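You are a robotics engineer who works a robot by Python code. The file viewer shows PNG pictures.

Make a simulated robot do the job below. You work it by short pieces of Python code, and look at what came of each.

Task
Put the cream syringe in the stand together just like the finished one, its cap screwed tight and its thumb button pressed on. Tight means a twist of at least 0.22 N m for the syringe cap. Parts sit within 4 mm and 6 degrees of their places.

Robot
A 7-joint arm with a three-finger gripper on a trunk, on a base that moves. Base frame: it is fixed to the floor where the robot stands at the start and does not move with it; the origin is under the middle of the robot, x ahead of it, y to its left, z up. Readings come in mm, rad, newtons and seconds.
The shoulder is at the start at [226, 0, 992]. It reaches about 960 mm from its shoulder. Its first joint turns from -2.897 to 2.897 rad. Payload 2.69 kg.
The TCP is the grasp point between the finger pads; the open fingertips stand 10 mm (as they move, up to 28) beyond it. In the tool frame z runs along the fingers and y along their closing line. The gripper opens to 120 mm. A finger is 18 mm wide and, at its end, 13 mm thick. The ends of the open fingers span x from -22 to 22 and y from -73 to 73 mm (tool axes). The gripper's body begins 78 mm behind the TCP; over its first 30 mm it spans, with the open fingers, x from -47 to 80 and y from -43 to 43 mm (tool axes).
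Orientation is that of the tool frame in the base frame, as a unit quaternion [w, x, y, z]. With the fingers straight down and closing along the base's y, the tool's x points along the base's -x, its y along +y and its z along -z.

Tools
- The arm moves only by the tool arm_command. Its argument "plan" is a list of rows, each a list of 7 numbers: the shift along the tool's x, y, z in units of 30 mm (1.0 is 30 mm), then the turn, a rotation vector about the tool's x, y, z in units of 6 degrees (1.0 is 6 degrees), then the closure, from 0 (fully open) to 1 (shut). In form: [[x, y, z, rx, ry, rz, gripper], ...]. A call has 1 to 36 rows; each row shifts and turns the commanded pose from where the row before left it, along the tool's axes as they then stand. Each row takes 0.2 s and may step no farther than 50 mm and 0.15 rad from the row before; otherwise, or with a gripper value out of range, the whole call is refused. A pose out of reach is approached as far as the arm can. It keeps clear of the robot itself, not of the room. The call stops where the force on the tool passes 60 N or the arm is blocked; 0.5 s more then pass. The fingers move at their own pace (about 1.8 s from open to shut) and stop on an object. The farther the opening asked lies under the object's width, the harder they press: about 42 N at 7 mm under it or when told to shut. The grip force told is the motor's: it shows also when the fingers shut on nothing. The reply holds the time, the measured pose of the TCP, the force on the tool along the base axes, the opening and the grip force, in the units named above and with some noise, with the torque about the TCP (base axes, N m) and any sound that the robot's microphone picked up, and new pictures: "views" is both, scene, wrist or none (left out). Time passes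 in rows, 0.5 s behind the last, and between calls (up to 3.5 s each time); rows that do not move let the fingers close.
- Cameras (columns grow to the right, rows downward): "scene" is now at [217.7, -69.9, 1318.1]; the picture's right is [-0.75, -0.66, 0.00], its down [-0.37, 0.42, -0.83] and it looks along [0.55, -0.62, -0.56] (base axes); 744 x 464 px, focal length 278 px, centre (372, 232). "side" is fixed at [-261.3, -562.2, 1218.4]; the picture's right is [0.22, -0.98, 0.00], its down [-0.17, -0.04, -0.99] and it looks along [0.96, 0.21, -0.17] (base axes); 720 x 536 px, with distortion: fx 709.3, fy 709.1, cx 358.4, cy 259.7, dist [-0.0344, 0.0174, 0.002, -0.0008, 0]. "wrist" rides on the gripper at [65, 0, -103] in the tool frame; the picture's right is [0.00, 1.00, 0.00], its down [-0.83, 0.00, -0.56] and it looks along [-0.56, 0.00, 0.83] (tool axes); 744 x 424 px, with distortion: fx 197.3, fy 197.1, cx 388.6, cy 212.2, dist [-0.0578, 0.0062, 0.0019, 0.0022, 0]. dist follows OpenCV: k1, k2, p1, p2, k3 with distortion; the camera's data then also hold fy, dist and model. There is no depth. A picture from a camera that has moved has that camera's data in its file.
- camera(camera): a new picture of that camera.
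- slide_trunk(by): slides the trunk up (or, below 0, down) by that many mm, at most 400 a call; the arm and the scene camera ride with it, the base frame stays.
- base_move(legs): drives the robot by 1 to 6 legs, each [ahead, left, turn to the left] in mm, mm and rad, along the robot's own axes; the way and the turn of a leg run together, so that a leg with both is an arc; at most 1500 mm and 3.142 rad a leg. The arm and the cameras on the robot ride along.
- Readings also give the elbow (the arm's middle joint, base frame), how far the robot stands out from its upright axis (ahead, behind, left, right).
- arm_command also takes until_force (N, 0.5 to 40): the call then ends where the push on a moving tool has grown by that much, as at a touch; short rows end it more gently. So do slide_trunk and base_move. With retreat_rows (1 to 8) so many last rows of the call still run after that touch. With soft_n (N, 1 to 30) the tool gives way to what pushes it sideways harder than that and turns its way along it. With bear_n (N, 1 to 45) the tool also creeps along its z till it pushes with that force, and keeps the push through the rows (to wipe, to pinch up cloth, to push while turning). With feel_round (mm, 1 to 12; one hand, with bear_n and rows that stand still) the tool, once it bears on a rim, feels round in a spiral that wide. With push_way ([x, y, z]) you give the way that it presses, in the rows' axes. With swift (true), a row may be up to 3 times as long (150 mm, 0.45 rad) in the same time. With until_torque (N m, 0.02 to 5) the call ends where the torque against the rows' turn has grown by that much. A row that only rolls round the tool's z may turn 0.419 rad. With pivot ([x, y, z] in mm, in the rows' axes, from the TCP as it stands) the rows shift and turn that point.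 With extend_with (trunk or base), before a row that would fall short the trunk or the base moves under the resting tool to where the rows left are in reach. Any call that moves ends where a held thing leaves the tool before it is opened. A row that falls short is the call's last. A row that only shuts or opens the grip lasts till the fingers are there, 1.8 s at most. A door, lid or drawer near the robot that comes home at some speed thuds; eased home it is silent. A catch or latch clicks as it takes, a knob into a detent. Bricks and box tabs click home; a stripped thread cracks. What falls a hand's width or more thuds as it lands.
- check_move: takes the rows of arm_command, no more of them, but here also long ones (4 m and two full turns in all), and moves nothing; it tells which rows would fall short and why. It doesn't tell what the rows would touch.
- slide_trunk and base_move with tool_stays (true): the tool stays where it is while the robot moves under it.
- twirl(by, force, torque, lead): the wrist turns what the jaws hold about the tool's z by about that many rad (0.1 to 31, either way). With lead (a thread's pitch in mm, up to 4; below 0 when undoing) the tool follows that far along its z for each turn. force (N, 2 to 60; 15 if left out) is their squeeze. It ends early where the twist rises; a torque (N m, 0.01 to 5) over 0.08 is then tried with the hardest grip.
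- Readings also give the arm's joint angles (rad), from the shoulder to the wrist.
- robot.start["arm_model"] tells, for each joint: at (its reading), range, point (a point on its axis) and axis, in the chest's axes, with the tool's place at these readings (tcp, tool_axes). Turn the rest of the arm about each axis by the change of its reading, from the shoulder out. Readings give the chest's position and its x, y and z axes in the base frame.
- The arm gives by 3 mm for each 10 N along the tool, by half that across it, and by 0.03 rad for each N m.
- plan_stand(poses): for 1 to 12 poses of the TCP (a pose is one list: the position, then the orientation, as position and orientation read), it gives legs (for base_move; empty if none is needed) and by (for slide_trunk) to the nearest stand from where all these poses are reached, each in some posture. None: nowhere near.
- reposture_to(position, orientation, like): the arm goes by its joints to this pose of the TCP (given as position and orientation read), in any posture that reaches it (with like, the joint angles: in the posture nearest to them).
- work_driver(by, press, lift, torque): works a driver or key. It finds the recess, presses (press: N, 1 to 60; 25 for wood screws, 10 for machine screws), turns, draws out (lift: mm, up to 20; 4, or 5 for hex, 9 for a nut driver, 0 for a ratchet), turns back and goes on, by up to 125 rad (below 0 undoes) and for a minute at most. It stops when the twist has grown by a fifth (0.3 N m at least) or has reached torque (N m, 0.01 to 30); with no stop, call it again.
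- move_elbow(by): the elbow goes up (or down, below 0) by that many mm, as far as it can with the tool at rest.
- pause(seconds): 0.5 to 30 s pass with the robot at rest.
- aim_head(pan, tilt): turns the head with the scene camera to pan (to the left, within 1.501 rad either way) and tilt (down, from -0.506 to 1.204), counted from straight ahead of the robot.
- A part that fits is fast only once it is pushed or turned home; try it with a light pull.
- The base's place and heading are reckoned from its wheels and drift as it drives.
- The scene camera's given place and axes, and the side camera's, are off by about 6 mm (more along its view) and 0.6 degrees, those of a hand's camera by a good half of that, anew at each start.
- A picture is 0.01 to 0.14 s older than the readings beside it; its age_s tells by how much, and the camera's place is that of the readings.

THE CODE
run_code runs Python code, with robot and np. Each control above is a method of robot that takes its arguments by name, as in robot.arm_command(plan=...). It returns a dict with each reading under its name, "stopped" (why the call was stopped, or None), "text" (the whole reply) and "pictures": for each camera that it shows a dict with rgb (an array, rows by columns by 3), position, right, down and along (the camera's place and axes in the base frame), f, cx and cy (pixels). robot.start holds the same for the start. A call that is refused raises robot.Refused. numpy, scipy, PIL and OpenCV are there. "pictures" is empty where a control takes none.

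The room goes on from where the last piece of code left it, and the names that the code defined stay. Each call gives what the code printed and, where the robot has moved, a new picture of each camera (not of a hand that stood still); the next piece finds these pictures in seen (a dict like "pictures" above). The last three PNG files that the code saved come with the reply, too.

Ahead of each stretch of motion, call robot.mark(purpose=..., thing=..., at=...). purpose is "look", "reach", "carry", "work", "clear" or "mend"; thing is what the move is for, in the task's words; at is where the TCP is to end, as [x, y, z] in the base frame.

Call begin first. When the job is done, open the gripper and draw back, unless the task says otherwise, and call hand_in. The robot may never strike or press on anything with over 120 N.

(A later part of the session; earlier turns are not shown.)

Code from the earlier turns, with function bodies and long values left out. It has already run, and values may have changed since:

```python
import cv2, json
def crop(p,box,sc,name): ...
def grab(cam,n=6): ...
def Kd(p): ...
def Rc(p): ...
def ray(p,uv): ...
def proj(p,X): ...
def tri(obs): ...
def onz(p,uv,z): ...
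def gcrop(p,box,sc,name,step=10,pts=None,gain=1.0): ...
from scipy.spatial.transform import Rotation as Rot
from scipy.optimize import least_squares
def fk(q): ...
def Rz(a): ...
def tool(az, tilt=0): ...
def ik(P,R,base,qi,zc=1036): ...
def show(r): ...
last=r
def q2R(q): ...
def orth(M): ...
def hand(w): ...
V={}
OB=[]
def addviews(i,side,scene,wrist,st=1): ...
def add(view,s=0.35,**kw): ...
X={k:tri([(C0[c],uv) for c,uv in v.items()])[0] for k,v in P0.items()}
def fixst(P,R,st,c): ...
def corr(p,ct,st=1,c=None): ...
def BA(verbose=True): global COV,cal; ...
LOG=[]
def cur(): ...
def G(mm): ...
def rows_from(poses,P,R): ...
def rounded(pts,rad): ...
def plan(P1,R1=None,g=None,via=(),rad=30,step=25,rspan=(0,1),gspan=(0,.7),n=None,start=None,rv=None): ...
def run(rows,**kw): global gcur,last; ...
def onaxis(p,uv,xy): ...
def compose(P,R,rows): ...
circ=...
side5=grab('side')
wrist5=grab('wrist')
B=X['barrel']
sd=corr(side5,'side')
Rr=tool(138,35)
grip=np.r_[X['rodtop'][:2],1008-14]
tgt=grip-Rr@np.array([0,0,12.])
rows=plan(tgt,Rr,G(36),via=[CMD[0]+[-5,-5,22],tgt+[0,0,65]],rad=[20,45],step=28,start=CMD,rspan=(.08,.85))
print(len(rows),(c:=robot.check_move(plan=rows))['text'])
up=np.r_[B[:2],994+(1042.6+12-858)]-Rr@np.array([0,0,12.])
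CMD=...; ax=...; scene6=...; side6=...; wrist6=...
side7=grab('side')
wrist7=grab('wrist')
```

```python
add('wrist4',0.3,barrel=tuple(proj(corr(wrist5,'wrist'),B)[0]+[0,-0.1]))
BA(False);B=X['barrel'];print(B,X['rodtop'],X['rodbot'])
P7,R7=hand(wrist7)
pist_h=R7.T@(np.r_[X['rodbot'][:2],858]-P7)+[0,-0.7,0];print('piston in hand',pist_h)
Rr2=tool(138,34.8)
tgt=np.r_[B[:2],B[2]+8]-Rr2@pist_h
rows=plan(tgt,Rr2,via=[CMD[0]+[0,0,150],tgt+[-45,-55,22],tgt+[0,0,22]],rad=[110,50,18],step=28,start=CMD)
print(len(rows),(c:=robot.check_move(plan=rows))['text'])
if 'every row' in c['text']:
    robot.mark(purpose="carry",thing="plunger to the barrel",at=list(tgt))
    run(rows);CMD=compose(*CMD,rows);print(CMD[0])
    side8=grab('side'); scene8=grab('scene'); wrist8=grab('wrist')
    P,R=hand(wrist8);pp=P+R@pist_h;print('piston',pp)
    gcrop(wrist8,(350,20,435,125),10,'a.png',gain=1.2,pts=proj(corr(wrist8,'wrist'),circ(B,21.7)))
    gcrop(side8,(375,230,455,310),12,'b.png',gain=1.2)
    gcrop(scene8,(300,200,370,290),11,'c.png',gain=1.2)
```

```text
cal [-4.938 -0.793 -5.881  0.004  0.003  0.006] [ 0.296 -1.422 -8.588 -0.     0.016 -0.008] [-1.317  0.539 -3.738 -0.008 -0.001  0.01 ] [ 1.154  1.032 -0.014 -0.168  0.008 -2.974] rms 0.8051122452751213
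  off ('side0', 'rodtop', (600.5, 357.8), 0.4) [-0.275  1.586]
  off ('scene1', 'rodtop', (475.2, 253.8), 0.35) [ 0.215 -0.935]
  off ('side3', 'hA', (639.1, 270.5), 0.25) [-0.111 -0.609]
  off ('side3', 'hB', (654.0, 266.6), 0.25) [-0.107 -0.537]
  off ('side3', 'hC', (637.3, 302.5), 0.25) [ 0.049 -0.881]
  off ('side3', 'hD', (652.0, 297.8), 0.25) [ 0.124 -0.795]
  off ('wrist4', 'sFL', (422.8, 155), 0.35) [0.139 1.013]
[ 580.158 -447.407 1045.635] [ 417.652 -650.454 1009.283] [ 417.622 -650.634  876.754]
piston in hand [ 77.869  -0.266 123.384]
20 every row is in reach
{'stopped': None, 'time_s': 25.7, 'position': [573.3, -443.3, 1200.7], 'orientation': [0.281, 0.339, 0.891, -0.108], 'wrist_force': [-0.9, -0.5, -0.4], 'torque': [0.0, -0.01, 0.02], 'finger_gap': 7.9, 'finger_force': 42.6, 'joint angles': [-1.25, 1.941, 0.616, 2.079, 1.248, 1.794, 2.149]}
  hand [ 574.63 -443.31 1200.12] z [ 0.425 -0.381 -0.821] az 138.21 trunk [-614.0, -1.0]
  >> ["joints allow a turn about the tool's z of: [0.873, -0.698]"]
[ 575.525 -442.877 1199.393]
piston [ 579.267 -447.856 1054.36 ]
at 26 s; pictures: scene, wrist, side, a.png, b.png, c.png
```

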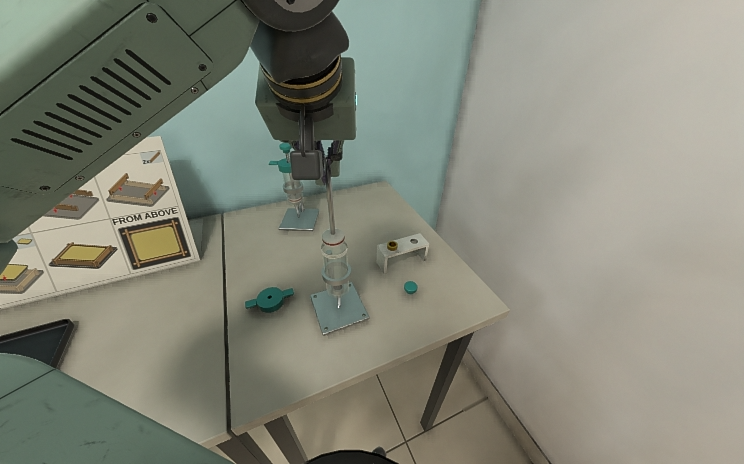

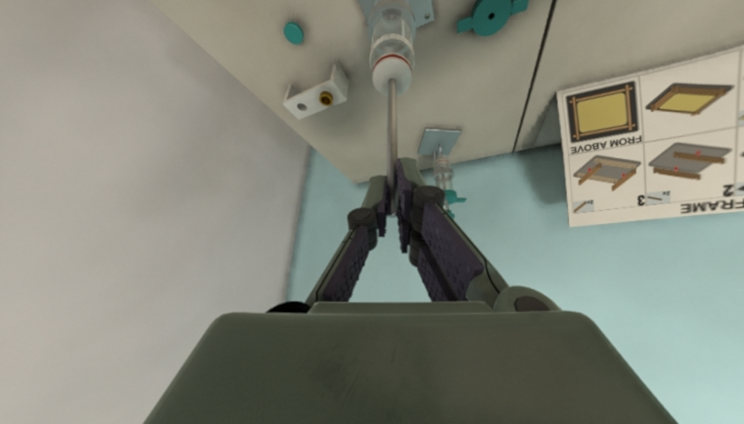

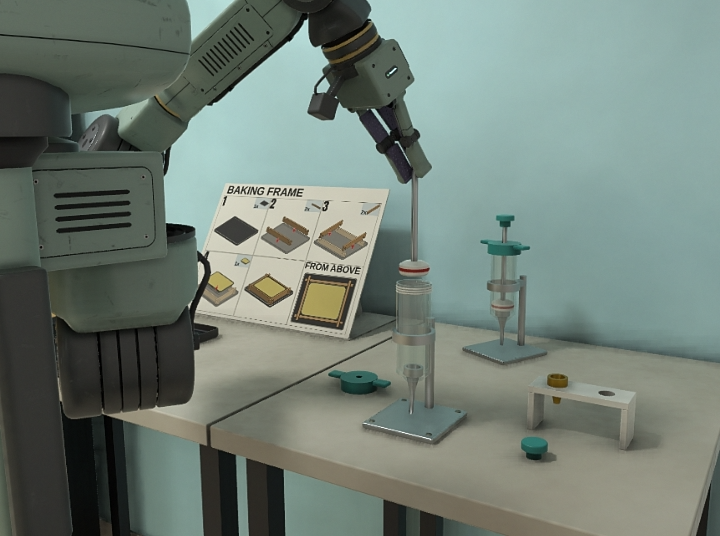

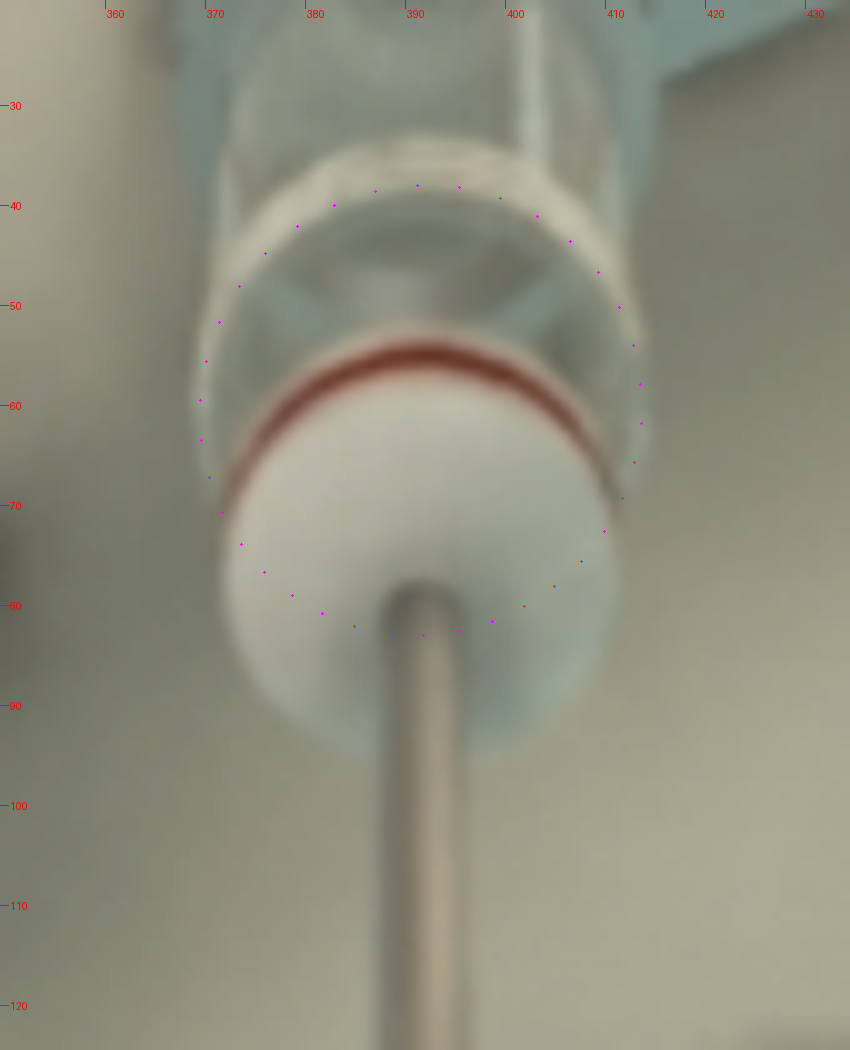

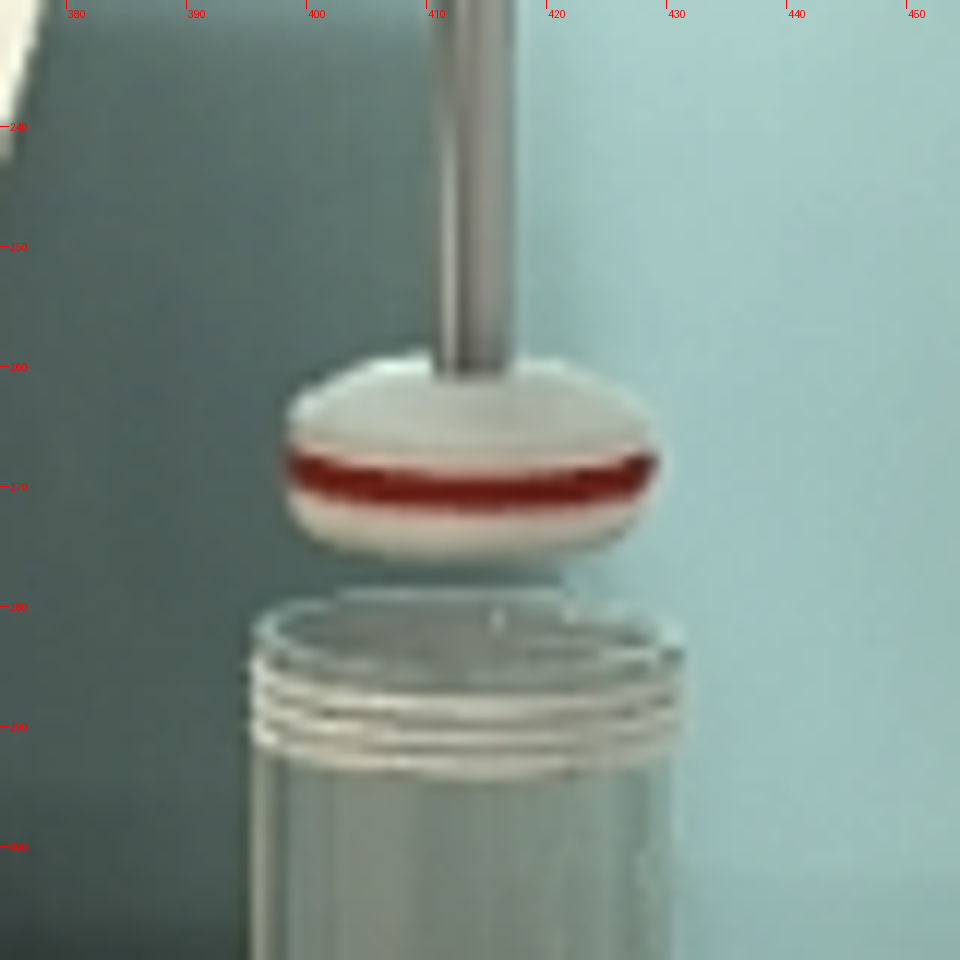

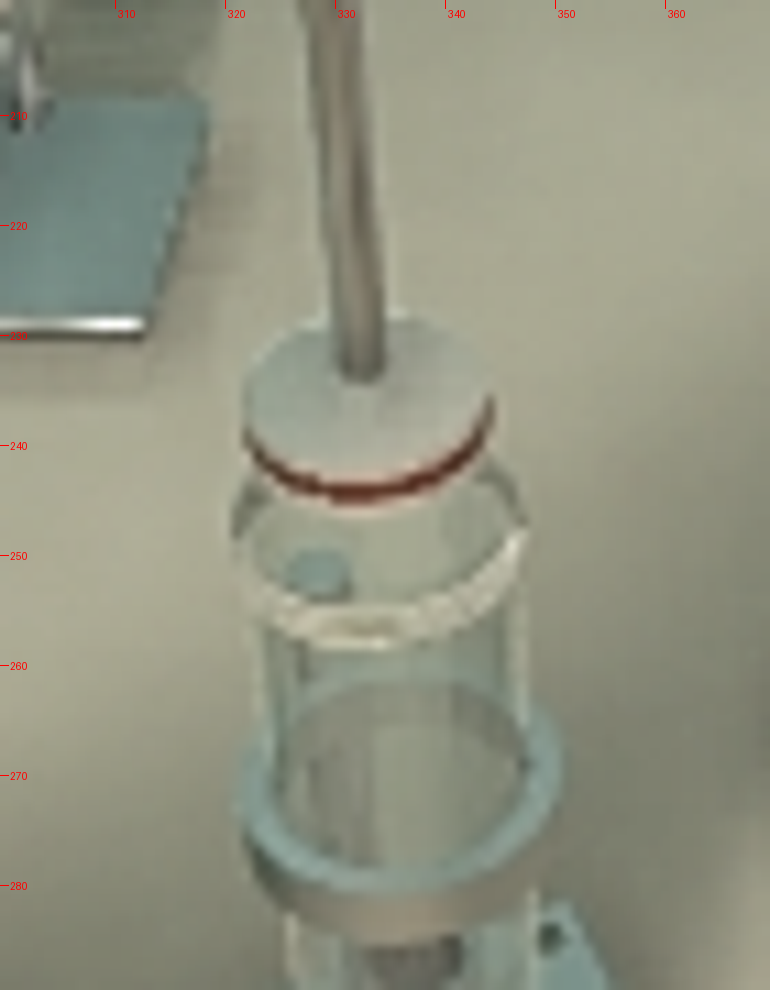

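```python
print(tri([(corr(side8,'side'),(413.9,268.2)),(corr(scene8,'scene'),(333.05,237.8))]),tri([(corr(side8,'side'),(413.45,282.2)),(corr(scene8,'scene'),(333.9,245.6))]))
tgt=CMD[0]+[0.3,0.3,-121]
rows=plan(tgt,start=CMD,n=26)
robot.mark(purpose="work",thing="plunger down the barrel",at=list(tgt))
run(rows,until_force=7)
side9=grab('side'); scene9=grab('scene'); wrist9=grab('wrist')
P,R=hand(wrist9);print('piston',P+R@pist_h)
gcrop(side9,(350,200,560,420),4.5,'b.png',gain=1.2)
```

```text
(array([ 579.5, -447.6, 1063.4]), [0.6, 0.6]) (array([ 579.1, -447.4, 1046.1]), [0.3, 0.3])
{'stopped': None, 'time_s': 31.7, 'position': [573.3, -444.8, 1081.2], 'orientation': [0.281, 0.339, 0.891, -0.107], 'wrist_force': [0.2, -0.4, 5.3], 'torque': [0.0, -0.02, 0.0], 'finger_gap': 7.9, 'finger_force': 41.7, 'joint angles': [-1.309, 1.754, 0.784, 2.384, 1.405, 1.67, 2.049]}
  hand [ 574.46 -442.68 1080.68] z [ 0.428 -0.382 -0.819] az 138.31 trunk [-614.0, -1.0]
  >> ["joints allow a turn about the tool's z of: [0.873, -2.967]"]
piston [ 579.441 -447.55   934.943]
at 32 s; pictures: scene, wrist, side, b.png
```

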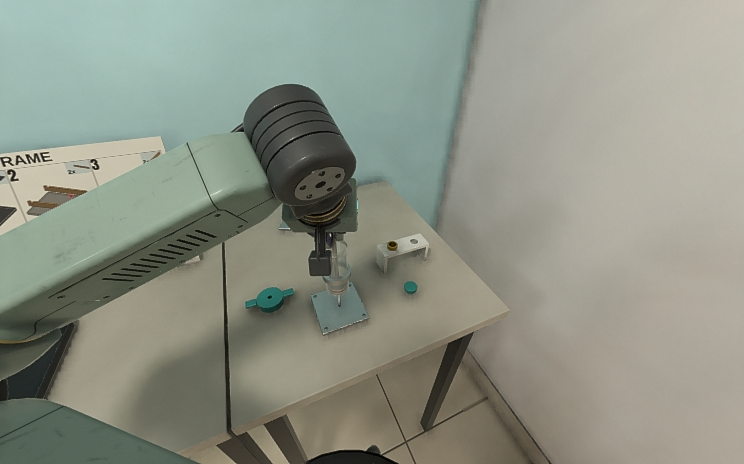

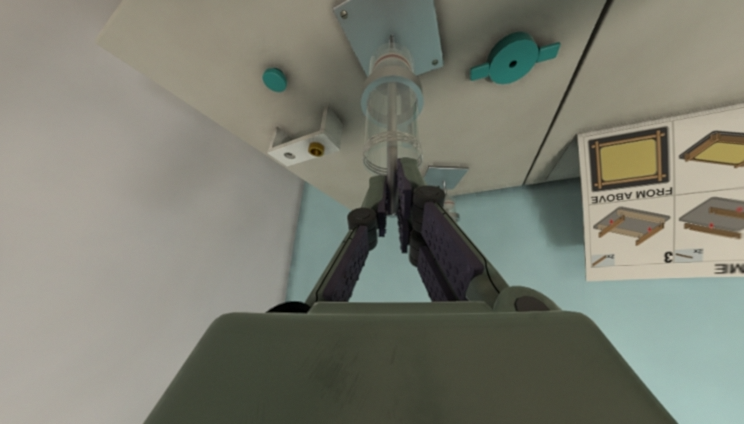

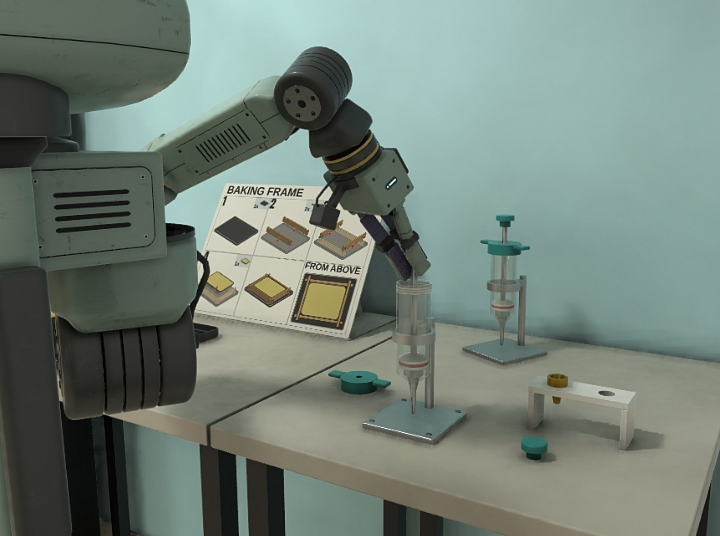

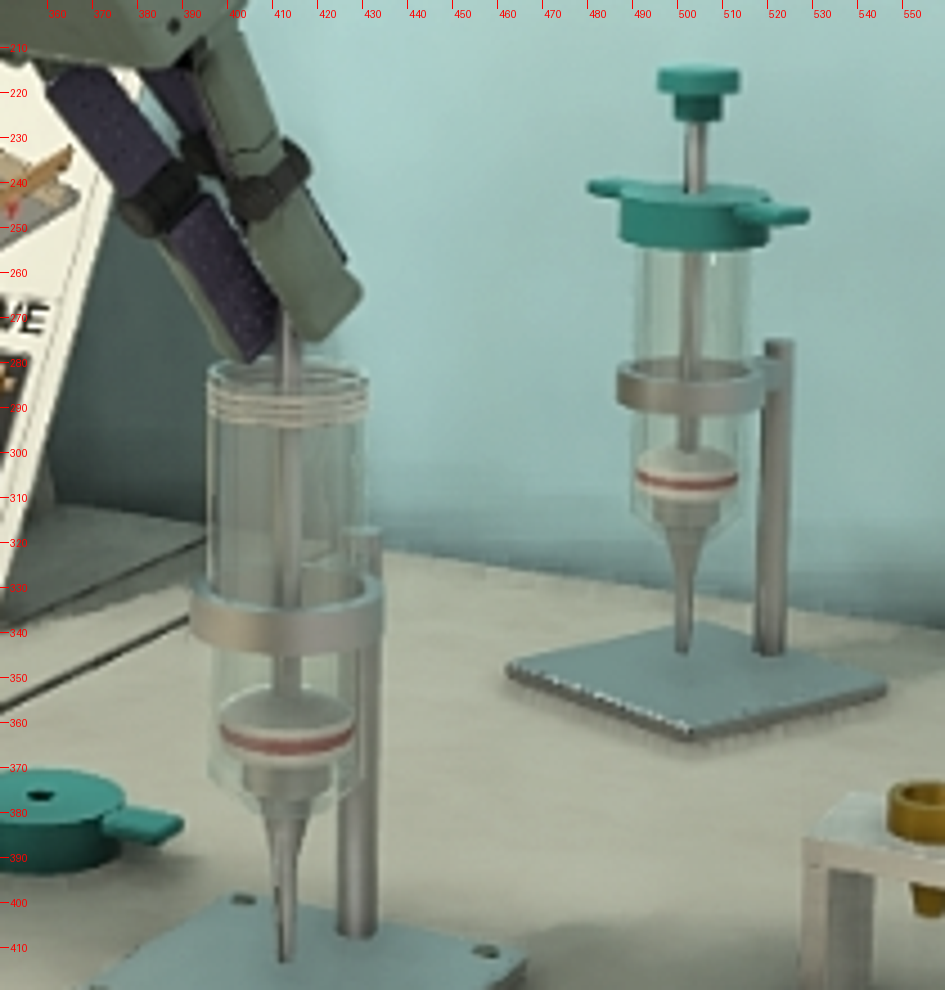

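```python
CMD=compose(*CMD,rows);print(CMD[0])
import inspect
OB[:]=[(n,k,uv,(1.2 if k=='rodtop' else s)) for n,k,uv,s in OB]
_ls=least_squares
def least_squares(f,x0,**kw):
    if len(x0)>24: return _ls(lambda x:np.r_[f(x),x[23]/0.2],x0-np.r_[np.zeros(23),x0[23],np.zeros(len(x0)-24)],**kw)
    return _ls(f,x0,**kw)
addviews(8,side8,scene8,wrist8);addviews(9,side9,scene9,wrist9)
def dark(p,uv,r=3):
    a=p['rgb'].astype(float).mean(2);u,v=uv
    for _ in range(3):
        w=cv2.getRectSubPix(a.astype(np.float32),(2*r+1,2*r+1),(float(u),float(v)));yy,xx=np.mgrid[-r:r+1,-r:r+1]
        m=np.hypot(xx,yy)<=r+.3;bg=np.median(w[(np.hypot(xx,yy)>r-1)&m]);k=np.clip(bg-w-0.2*(bg-w.min()),0,None)*m
        u+=(k*xx).sum()/k.sum();v+=(k*yy).sum()/k.sum()
    return np.array([u,v])
def autohand(i):
    c,p,st,(P,R)=V['side%d'%i]
    for k in ['hA','hB','hC','hD']:
        e=proj(corr(p,'side'),P+R@X[k])[0];uv=dark(p,e);print(i,k,uv,uv-e);OB.append(('side%d'%i,k,tuple(uv),.25))
autohand(8);autohand(9)
for i in (8,9):
    p=V['wrist%d'%i][1];e=proj(corr(p,'wrist'),X['caphole'])[0];uv=dark(p,e,6);print(uv,uv-e);add('wrist%d'%i,0.4,caphole=tuple(uv))
BA();B=X['barrel'];Cp=X['caphole']
seq=[(CMD[0]+[0,0,60],CMD[1],.4),(np.r_[Cp[:2],1130],tool(200),.4),(np.r_[Cp[:2],1080],tool(310),.4),(np.r_[Cp[:2],1020],tool(68.5),.4),(np.r_[Cp[:2],890],tool(68.5),.4),(np.r_[Cp[:2],1125],tool(68.5),.4),(np.r_[B[:2],1125],tool(68.5),.4),(np.r_[B[:2],1065],tool(68.5),.4)]
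rows=rows_from(seq,*CMD)+[[0,0,0,0,0,3.9,.4]]*15
print(robot.check_move(plan=rows)['text'])
base=(101,-88.5,-0.6625);q=np.array(last['joint angles'])
for P,R,_ in seq:
    q,e,el=ik(P,R,base,q);print(q.round(2),round(e,1))
```

```text
[ 575.825 -442.577 1078.393]
8 hA [373.095  65.337] [-0.482  0.472]
8 hB [393.539  48.428] [-0.603  0.69 ]
8 hC [388.358  94.619] [-0.524  0.517]
8 hD [408.318  77.427] [-0.291  0.448]
9 hA [373.223 179.113] [0.042 0.362]
9 hB [393.237 160.443] [0.012 0.543]
9 hC [388.284 205.276] [0.105 0.396]
9 hD [407.506 186.357] [0.09  0.192]
[491.023  15.603] [-0.271  1.257]
[512.526  63.397] [-0.048  0.125]
caphole [ 699.3 -353.4  878.3] [0.9 0.6 0.8]
sFL [ 641.1 -427.7  869.4] [0.7 0.5 0.4]
sFR [ 612.8 -502.8  869.4] [0.6 0.5 0.4]
sNL [ 561.3 -397.9  869.4] [0.6 0.5 0.4]
sNR [ 533.2 -472.7  869.4] [0.6 0.5 0.4]
barrel [ 579.7 -447.5 1045.1] [0.6 0.5 0.6]
ring [ 579.8 -447.5  984.5] [0.7 0.6 0.6]
button [ 512.  -595.8  877.7] [0.6 0.6 0.6]
rodtop [ 417.2 -650.9 1008.7] [0.7 0.6 0.7]
rodbot [ 417.2 -651.   876.1] [0.6 0.6 0.5]
grey [ 578.4 -682.2  928.4] [0.6 0.6 0.5]
gold [ 599.3 -625.8  928.5] [0.6 0.5 0.5]
fbutton [ 906.2 -556.9 1096.8] [1.5 0.7 0.7]
fcap [ 906.1 -556.7 1051.6] [1.4 0.6 0.6]
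ftip [ 906.2 -556.9  876.7] [1.4 0.6 0.9]
hA [  16.8  -42.8 -130.3] [0.3 0.7 0.3]
hB [ -17.2  -42.9 -130.4] [0.3 0.7 0.3]
hC [ 16.6 -42.8 -94.2] [0.3 0.7 0.3]
hD [-17.3 -42.9 -94.3] [0.3 0.7 0.3]
rNR [ 548.  -702.5  918.1] [0.6 0.6 0.5]
rNL [ 589.7 -590.2  918.1] [0.6 0.5 0.5]
rFL [ 630.7 -605.3  918.1] [0.6 0.5 0.5]
rFR [ 588.7 -717.6  918.1] [0.7 0.6 0.5]
hg1 [21.1 24.6 25. ] [0.6 0.7 0.8]
hg2 [ 4.6 24.2 24.2] [0.7 0.7 0.8]
hg4 [-22.3  24.4  24.6] [0.9 0.7 0.9]
hg5 [  8.3 -25.6  25.5] [0.7 0.7 0.7]
hn [ 1.2 -0.4 16.3] [0.5 0.6 0.6]
cal [-3.861  0.49  -6.769  0.005  0.002  0.006] [ 0.094  0.017 -8.337  0.001  0.018 -0.007] [-1.685  0.035 -3.562 -0.008 -0.001  0.01 ] [ 1.101  1.695 -0.015 -0.196 -0.119 -1.89 ] rms 0.960897639948519
  off ('side1', 'h1', (339.5, 307), 0.6) [-0.205  1.316]
  off ('wrist0', 'h6', (306.3, 208.7), 0.6) [1.626 0.082]
  off ('side3', 'hA', (639.1, 270.5), 0.25) [-0.127 -0.67 ]
  off ('side3', 'hB', (654.0, 266.6), 0.25) [-0.115 -0.565]
  off ('side3', 'hC', (637.3, 302.5), 0.25) [ 0.039 -0.916]
  off ('side3', 'hD', (652.0, 297.8), 0.25) [ 0.118 -0.849]
  off ('wrist4', 'sFL', (422.8, 155), 0.35) [0.181 1.075]
  off ('wrist6', 'rodbot', (392.5, 80.6), 0.5) [-1.135 -0.686]
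  off ('side8', 'hB', (np.float64(393.5393021616961), np.float64(48.428078648162185)), 0.25) [ 0.54  -0.257]
  off ('side8', 'hC', (np.float64(388.35796919210753), np.float64(94.61867221437608)), 0.25) [ 0.519 -0.161]
  off ('wrist8', 'caphole', (np.float64(491.0227510917875), np.float64(15.60294689856914)), 0.4) [ 0.226 -0.988]
would fall short: row 23 (row 23: joint 6, 7 at its end (1 is at the shoulder); short by 1.0 mm and 0.14 rad; another posture of the arm reaches the last pose; with extend_with the robot looks for a place from which the rows are in reach)
[-1.34  1.89  0.71  2.24  1.28  1.66  2.12] 0.0
[-1.33  2.07  1.13  1.62  1.01  1.93  1.63] 0.0
[-1.36  2.01  1.18  1.73  1.06  1.85 -0.32] 0.0
[-1.38  1.94  1.26  1.85  1.12  1.75 -2.42] 0.0
[-1.4   1.8   1.48  2.    1.32  1.56 -2.47] 0.0
[-1.33  2.07  1.14  1.63  1.01  1.92 -2.36] 0.0
[-1.15  2.08  1.02  1.83  0.9   1.89 -2.8 ] 0.0
[-1.18  2.02  1.1   1.97  0.96  1.78 -2.82] 0.0
at 32 s; pictures: scene, wrist, side
```

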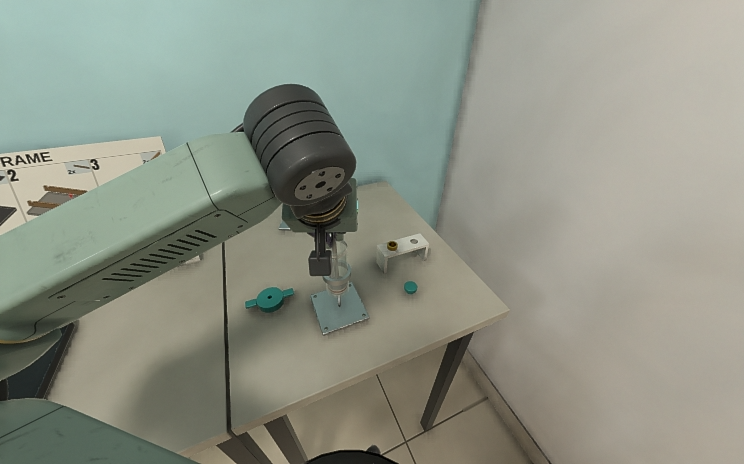

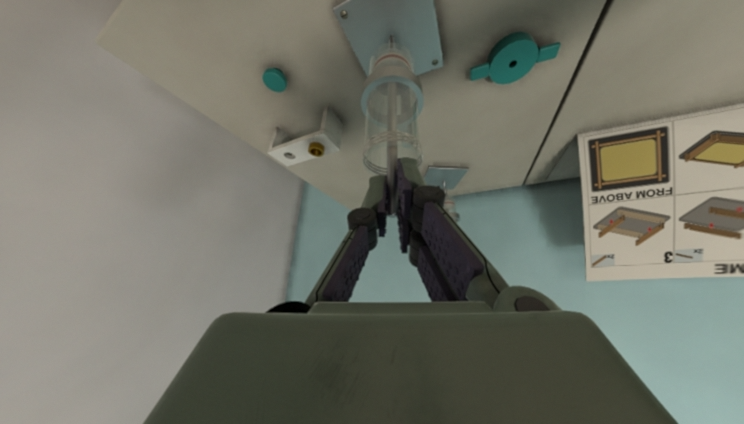

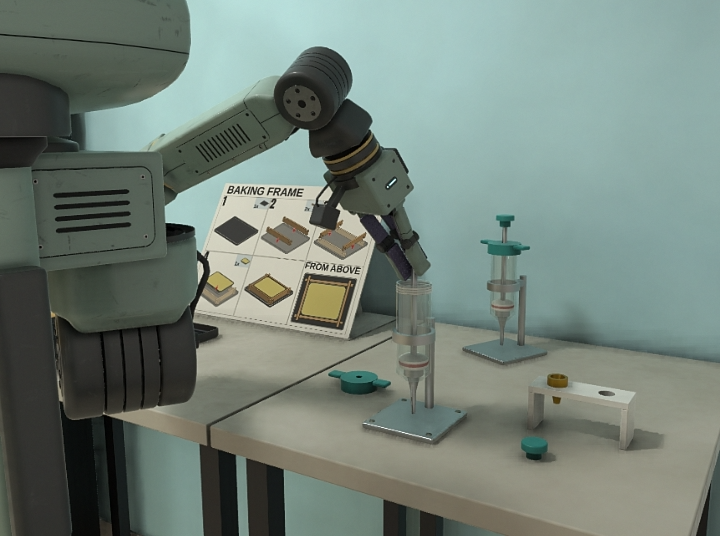

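```python
def prof(n,a=.22,b=.22):
    t=(np.arange(n)+.5)/n;v=np.minimum(1,np.minimum(t/a if a else 1,(1-t)/b if b else 1))*np.ones(n);return np.cumsum(v)/v.sum()
def along(out,s,d): return np.array([np.interp(d,s,out[:,k]) for k in range(3)])
tgt=np.r_[Cp[:2],925]
out,s=rounded([CMD[0],np.r_[CMD[0][:2],1135],np.r_[Cp[:2],1120],tgt],[18,90])
n1,n2=5,18
poses=[(along(out,s,46*u),tool(138,34.8*(1-w)),G(32+20*u)) for u,w in zip(prof(n1,.4,0),prof(n1,.2,0))]
poses+=[(along(out,s,46+(s[-1]-46)*u),tool(138+290.5*w),G(min(76,52+60*u))) for u,w in zip(prof(n2,.06,.25),np.r_[prof(n2-1,.2,.2),1])]
rows=[[0,0,0,0,0,0,G(32)]]+rows_from(poses,*CMD)
for x in rows[1+n1:]: x[3]=x[4]=0.0
print(np.array(rows).round(2))
print(len(rows),(c:=robot.check_move(plan=rows))['text'])
if 'every row' in c['text']:
    robot.mark(purpose="clear",thing="plunger rod",at=list(CMD[0]))
    run(rows[:1])
    robot.mark(purpose="reach",thing="syringe cap",at=list(tgt))
    run(rows[1:]);CMD=compose(*CMD,rows);print(CMD[0])
    side10=grab('side'); scene10=grab('scene'); wrist10=grab('wrist')
    gcrop(wrist10,(290,70,500,270),5,'a.png',gain=1.3,pts=proj(corr(wrist10,'wrist'),np.r_[circ(Cp,27.3),[Cp]]))
    gcrop(side10,(300,200,480,420),4.5,'b.png',gain=1.2)
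```

```text
[[ 0.    0.    0.    0.    0.    0.    0.73]
 [-0.05 -0.   -0.08  0.    0.64 -0.    0.72]
 [-0.15  0.   -0.25  0.    1.29 -0.    0.69]
 [-0.15  0.   -0.35 -0.    1.29  0.    0.65]
 [-0.1   0.   -0.37  0.    1.29  0.    0.61]
 [-0.06  0.03 -0.38 -0.    1.29  0.    0.57]
 [-0.04  0.19 -0.25  0.    0.   -0.52  0.55]
 [-0.18  0.67 -0.02  0.    0.   -1.57  0.52]
 [-0.29  0.64  0.07  0.    0.   -2.61  0.49]
 [-0.46  0.54  0.07  0.    0.   -3.55  0.45]
 [-0.61  0.33  0.1   0.    0.   -3.55  0.42]
 [-0.66  0.08  0.24  0.    0.   -3.55  0.39]
 [-0.55 -0.14  0.42  0.    0.   -3.55  0.37]
 [-0.34 -0.24  0.57  0.    0.   -3.55  0.37]
 [-0.14 -0.21  0.66  0.    0.   -3.55  0.37]
 [-0.03 -0.12  0.7   0.    0.   -3.55  0.37]
 [ 0.   -0.03  0.71  0.    0.   -3.55  0.37]
 [ 0.    0.    0.71  0.    0.   -3.55  0.37]
 [ 0.    0.    0.71  0.    0.   -3.55  0.37]
 [ 0.    0.    0.71  0.    0.   -3.55  0.37]
 [ 0.    0.    0.55  0.    0.   -2.61  0.37]
 [ 0.    0.    0.39  0.    0.   -1.57  0.37]
 [ 0.    0.    0.24  0.    0.   -0.52  0.37]
 [ 0.    0.    0.08  0.    0.    0.    0.37]]
24 every row is in reach
{'stopped': None, 'time_s': 33.6, 'position': [573.7, -444.0, 1081.3], 'orientation': [0.281, 0.339, 0.891, -0.107], 'wrist_force': [0.3, 0.7, 0.3], 'torque': [-0.03, 0.05, 0.0], 'finger_gap': 31.6, 'finger_force': 0.1, 'joint angles': [-1.307, 1.758, 0.78, 2.382, 1.401, 1.672, 2.047]}
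  hand [ 574.28 -444.52 1080.91] z [ 0.428 -0.381 -0.82 ] az 138.33 trunk [-614.0, -1.0]
  >> ['mean force: [0.06, -0.11, 0.07]', "joints allow a turn about the tool's z of: [0.873, -2.793]"]
Traceback (most recent call last):
  File "code21", line 18, in <module>
    run(rows[1:]);CMD=compose(*CMD,rows);print(CMD[0])
    ~~~^^^^^^^^^^
  File "code9", line 31, in run
    last=r=robot.arm_command(plan=rows,**kw);gcur=rows[-1][6]
           ~~~~~~~~~~~~~~~~~^^^^^^^^^^^^^^^^
Refused: row 7 steps farther than a row can; nothing moved
at 34 s; pictures: scene, wrist, side
```

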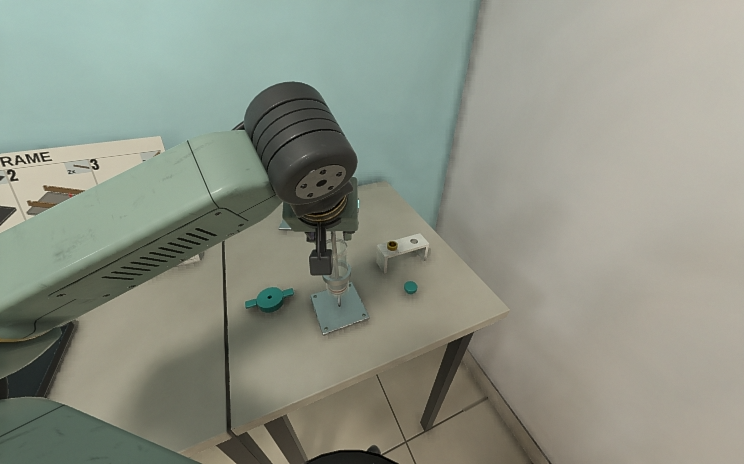

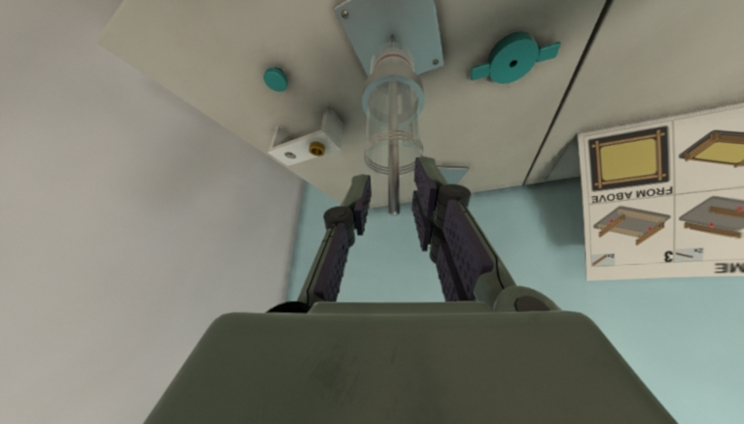

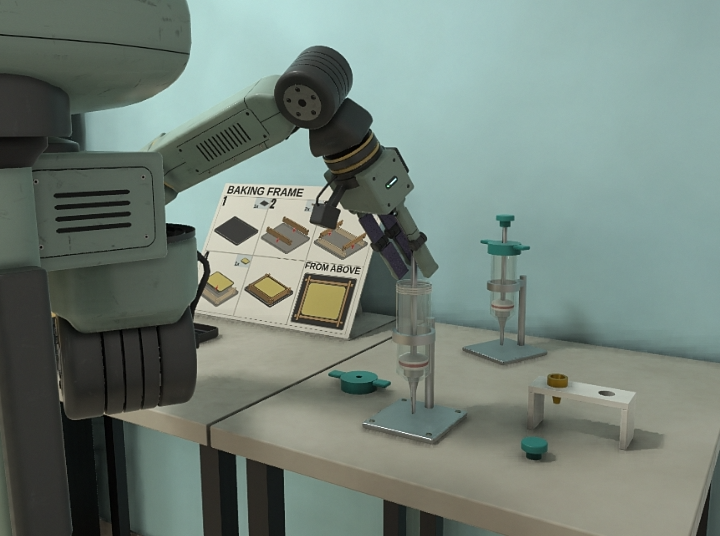

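```python
side10=grab('side'); wrist10=grab('wrist')
CMD=(cur()[0]+[0.7,0.4,-0.6],CMD[1])
tgt=np.r_[Cp[:2],925]
out,s=rounded([CMD[0],np.r_[CMD[0][:2],1138],np.r_[Cp[:2],1122],tgt],[16,90])
n1,n2=6,20
poses=[(along(out,s,48*u),tool(138,34.8*(1-w)),G(32+20*u)) for u,w in zip(prof(n1,.4,0),prof(n1,.3,0))]
poses+=[(along(out,s,48+(s[-1]-48)*u),tool(138+290.5*w),G(min(76,52+60*u))) for u,w in zip(prof(n2,.06,.25),np.r_[prof(n2-1,.2,.2),1])]
rows=rows_from(poses,*CMD)
print(len(rows),(c:=robot.check_move(plan=rows))['text'])
if 'every row' in c['text']:
    robot.mark(purpose="reach",thing="syringe cap",at=list(tgt))
    run(rows,swift=True);CMD=compose(*CMD,rows);print(CMD[0])
    side11=grab('side'); scene11=grab('scene'); wrist11=grab('wrist')
    gcrop(wrist11,(290,70,500,270),5,'a.png',gain=1.3,pts=proj(corr(wrist11,'wrist'),np.r_[circ(Cp,27.3),[Cp]]))
    gcrop(side11,(300,200,480,420),4.5,'b.png',gain=1.2)
```

```text
26 every row is in reach
{'stopped': None, 'time_s': 39.1, 'position': [698.3, -353.2, 924.0], 'orientation': [0.001, 0.825, 0.565, 0.0], 'wrist_force': [0.3, -0.4, -0.9], 'torque': [0.02, -0.01, 0.0], 'finger_gap': 75.1, 'finger_force': 0.0, 'joint angles': [-1.412, 1.885, 1.443, 1.977, 1.234, 1.557, -2.447]}
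  hand [ 697.62 -353.13  923.78] z [ 0.002 -0.001 -1.   ] az 68.72 trunk [-614.0, -1.0]
  >> ["joints allow a turn about the tool's z of: [5.411, -0.524]"]
[ 699.269 -353.388  925.   ]
at 39 s; pictures: scene, wrist, side, a.png, b.png
```

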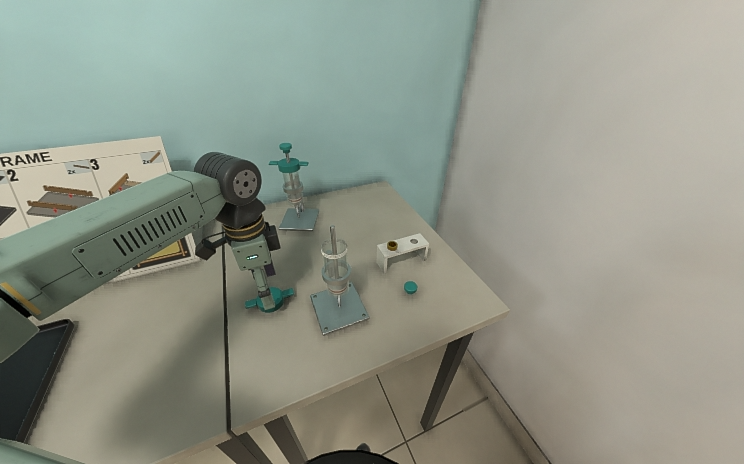

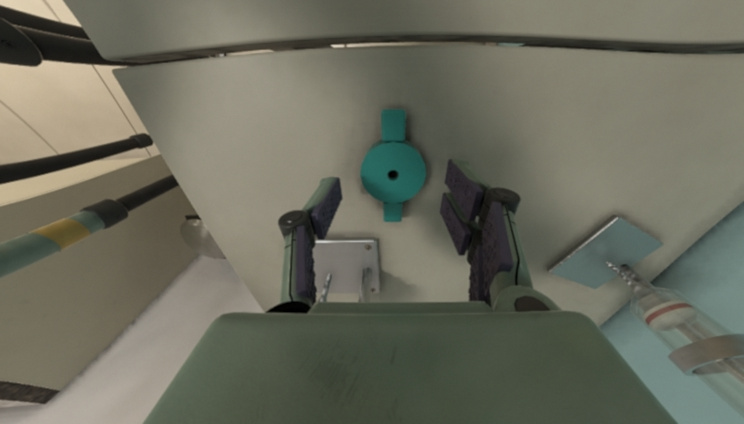

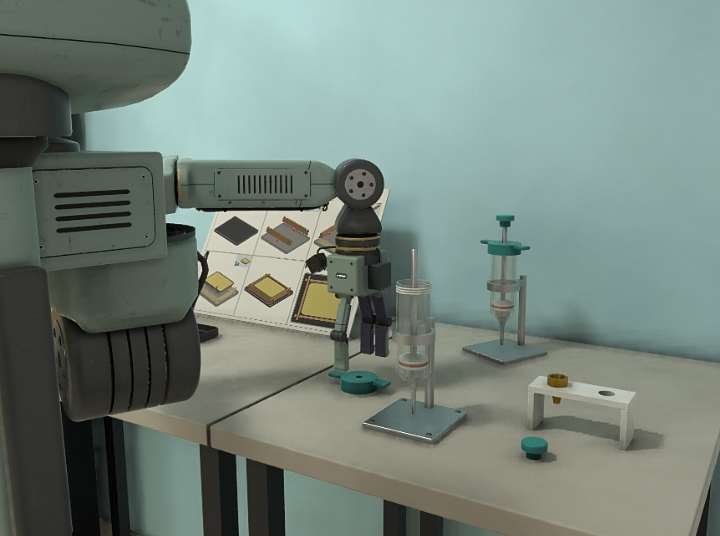

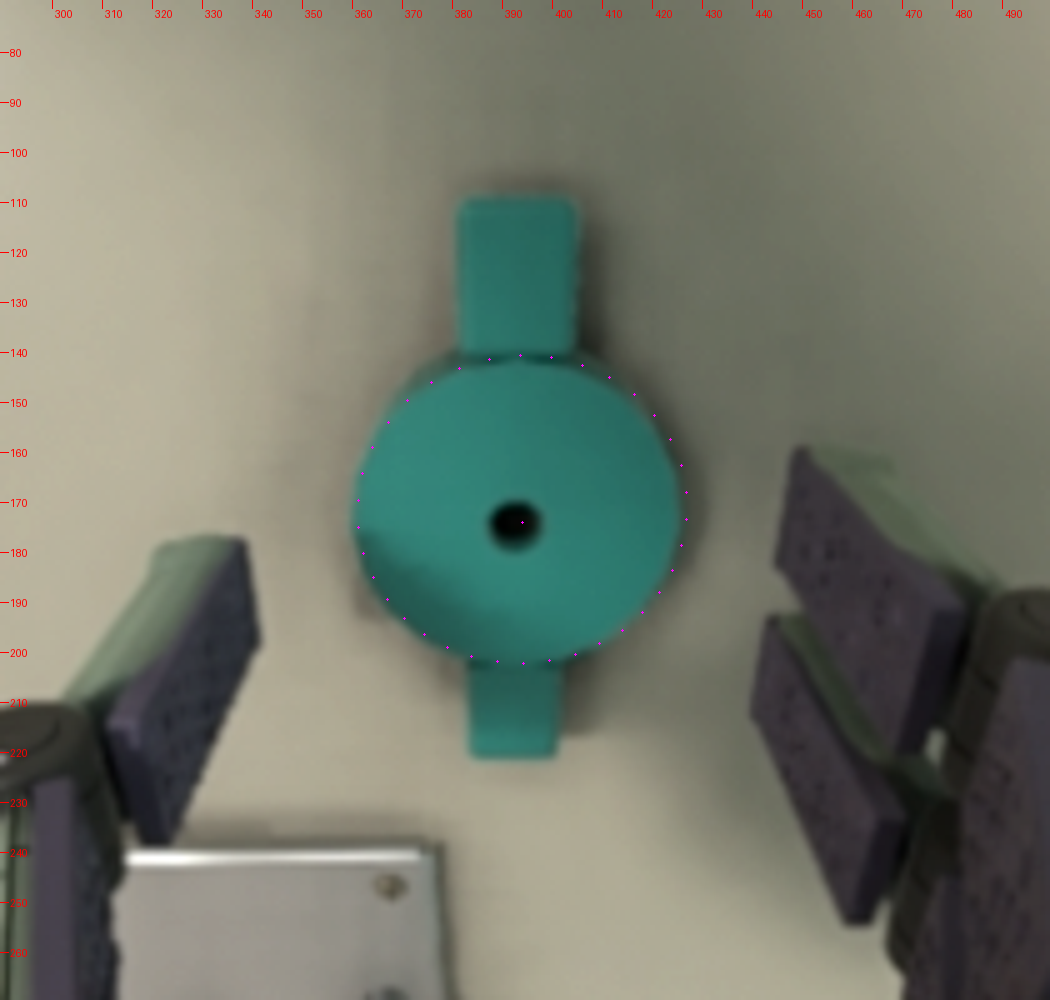

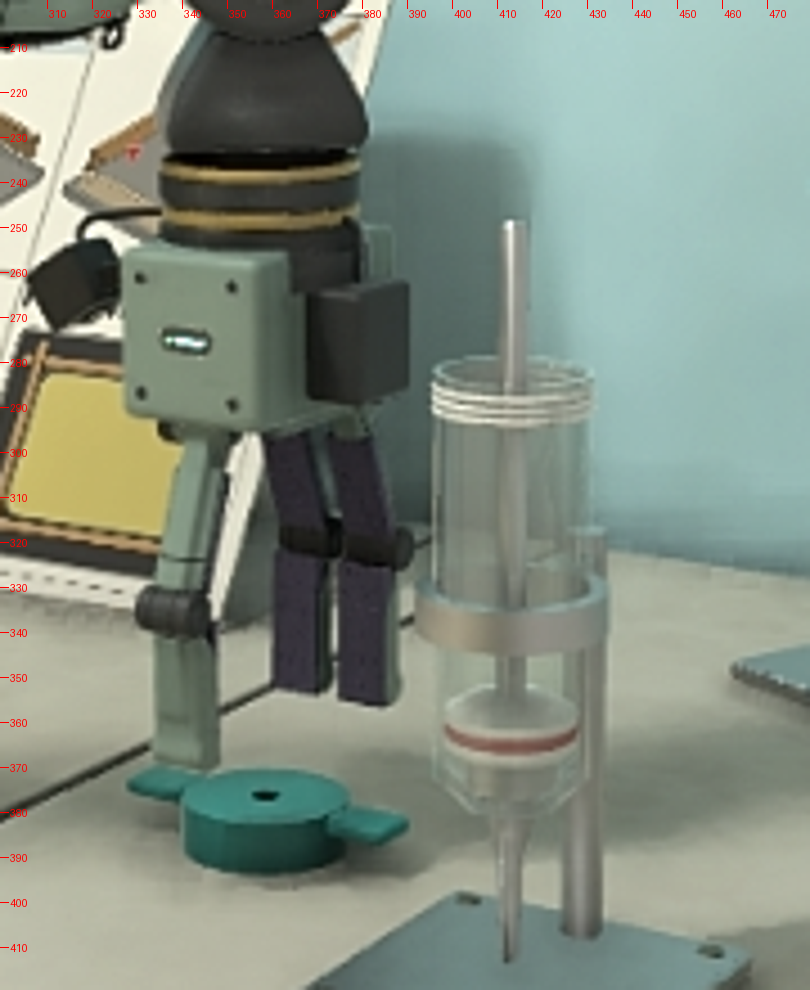

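```python
least_squares=_ls
addviews(11,side11,scene11,wrist11);autohand(11)
uv=dark(wrist11,(392.6,174.5),9);print(uv);add('wrist11',0.25,caphole=tuple(uv));add('wrist11',0.5,sFL=(367.6,247.0))
gcrop(scene11,(310,215,360,270),16,'a.png',gain=1.2,step=5)
gcrop(side11,(390,238,440,298),16,'b.png',gain=1.1,step=5)
BA();B=X['barrel'];Cp=X['caphole']
P,R=hand(wrist11);print('cap in hand',R.T@(Cp-P))
d=np.array([R.T@(np.array(p)-P) for p,o,P,R in LOG]);print(d, d.mean(0))
print(np.array([Rot.from_matrix(R.T@q2R(o)).as_rotvec() for p,o,P,R in LOG]).mean(0)*1000)
```

```text
11 hA [330.619 261.401] [ 0.046 -0.024]
11 hB [351.071 263.415] [ 0.082 -0.112]
11 hC [330.881 286.893] [-0.15  -0.111]
11 hD [351.279 289.537] [-0.043 -0.03 ]
[392.421 174.346]
caphole [ 698.2 -352.9  879.4] [0.3 0.2 0.5]
sFL [ 640.5 -427.6  870.4] [0.4 0.3 0.4]
sFR [ 612.3 -502.7  870.4] [0.4 0.3 0.4]
sNL [ 560.8 -397.8  870.4] [0.4 0.3 0.4]
sNR [ 532.8 -472.6  870.4] [0.4 0.3 0.4]
barrel [ 579.5 -447.5 1045.9] [0.4 0.3 0.6]
ring [ 579.6 -447.5  985.3] [0.5 0.3 0.5]
button [ 511.6 -595.6  878.5] [0.4 0.3 0.5]
rodtop [ 416.7 -650.6 1009.4] [0.5 0.4 0.7]
rodbot [ 416.7 -650.7  876.9] [0.5 0.4 0.5]
grey [ 578.2 -682.1  929.2] [0.5 0.3 0.5]
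gold [ 599.1 -625.7  929.2] [0.4 0.3 0.5]
fbutton [ 906.  -557.  1097.5] [1.4 0.5 0.7]
fcap [ 905.9 -556.7 1052.3] [1.4 0.4 0.5]
ftip [ 906.  -557.   877.5] [1.4 0.4 0.9]
hA [  16.7  -42.6 -131. ] [0.3 0.2 0.3]
hB [ -17.3  -42.8 -131.1] [0.3 0.2 0.3]
hC [ 16.6 -42.7 -94.9] [0.3 0.2 0.3]
hD [-17.3 -42.8 -95. ] [0.3 0.2 0.3]
rNR [ 547.8 -702.4  918.8] [0.4 0.3 0.4]
rNL [ 589.6 -590.1  918.9] [0.4 0.3 0.4]
rFL [ 630.5 -605.2  918.9] [0.5 0.3 0.4]
rFR [ 588.5 -717.5  918.8] [0.5 0.4 0.4]
hg1 [21.3 24.6 24.3] [0.5 0.4 0.8]
hg2 [ 4.7 24.2 23.5] [0.6 0.5 0.8]
hg4 [-22.1  24.4  23.9] [0.8 0.5 0.9]
hg5 [  8.5 -25.7  24.7] [0.6 0.4 0.7]
hn [ 1.3 -0.5 15.6] [0.4 0.3 0.6]
cal [-4.859 -0.026 -6.621  0.005  0.003  0.007] [ 0.312 -0.556 -9.055  0.001  0.017 -0.007] [-1.727  0.467 -4.367 -0.007 -0.001  0.009] [ 1.011  1.47  -0.015  0.274 -0.378 -3.305] rms 0.7971741315350386
  off ('side3', 'hA', (639.1, 270.5), 0.25) [-0.12  -0.713]
  off ('side3', 'hB', (654.0, 266.6), 0.25) [-0.109 -0.614]
  off ('side3', 'hC', (637.3, 302.5), 0.25) [ 0.078 -0.983]
  off ('side3', 'hD', (652.0, 297.8), 0.25) [ 0.147 -0.902]
  off ('wrist4', 'sFL', (422.8, 155), 0.35) [0.054 0.993]
  off ('wrist6', 'rodbot', (392.5, 80.6), 0.5) [-1.146 -0.283]
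  off ('wrist8', 'caphole', (np.float64(491.0227510917875), np.float64(15.60294689856914)), 0.4) [ 0.17  -0.955]
cap in hand [ 0.401  0.343 44.364]
[[-1.138 -0.389 -1.233]
 [ 0.113 -0.67  -1.07 ]
 [-1.284 -0.418 -1.439]
 [-1.284 -0.42  -1.439]
 [ 0.186 -1.479 -1.874]
 [ 0.161 -1.333 -1.882]
 [ 0.486 -0.875 -1.048]
 [-0.743 -2.35  -0.116]
 [ 0.416  0.001 -0.761]
 [ 0.183  0.663 -0.216]] [-0.29  -0.727 -1.108]
[ 1.027 -1.887 -1.338]
at 39 s; pictures: a.png, b.png
```

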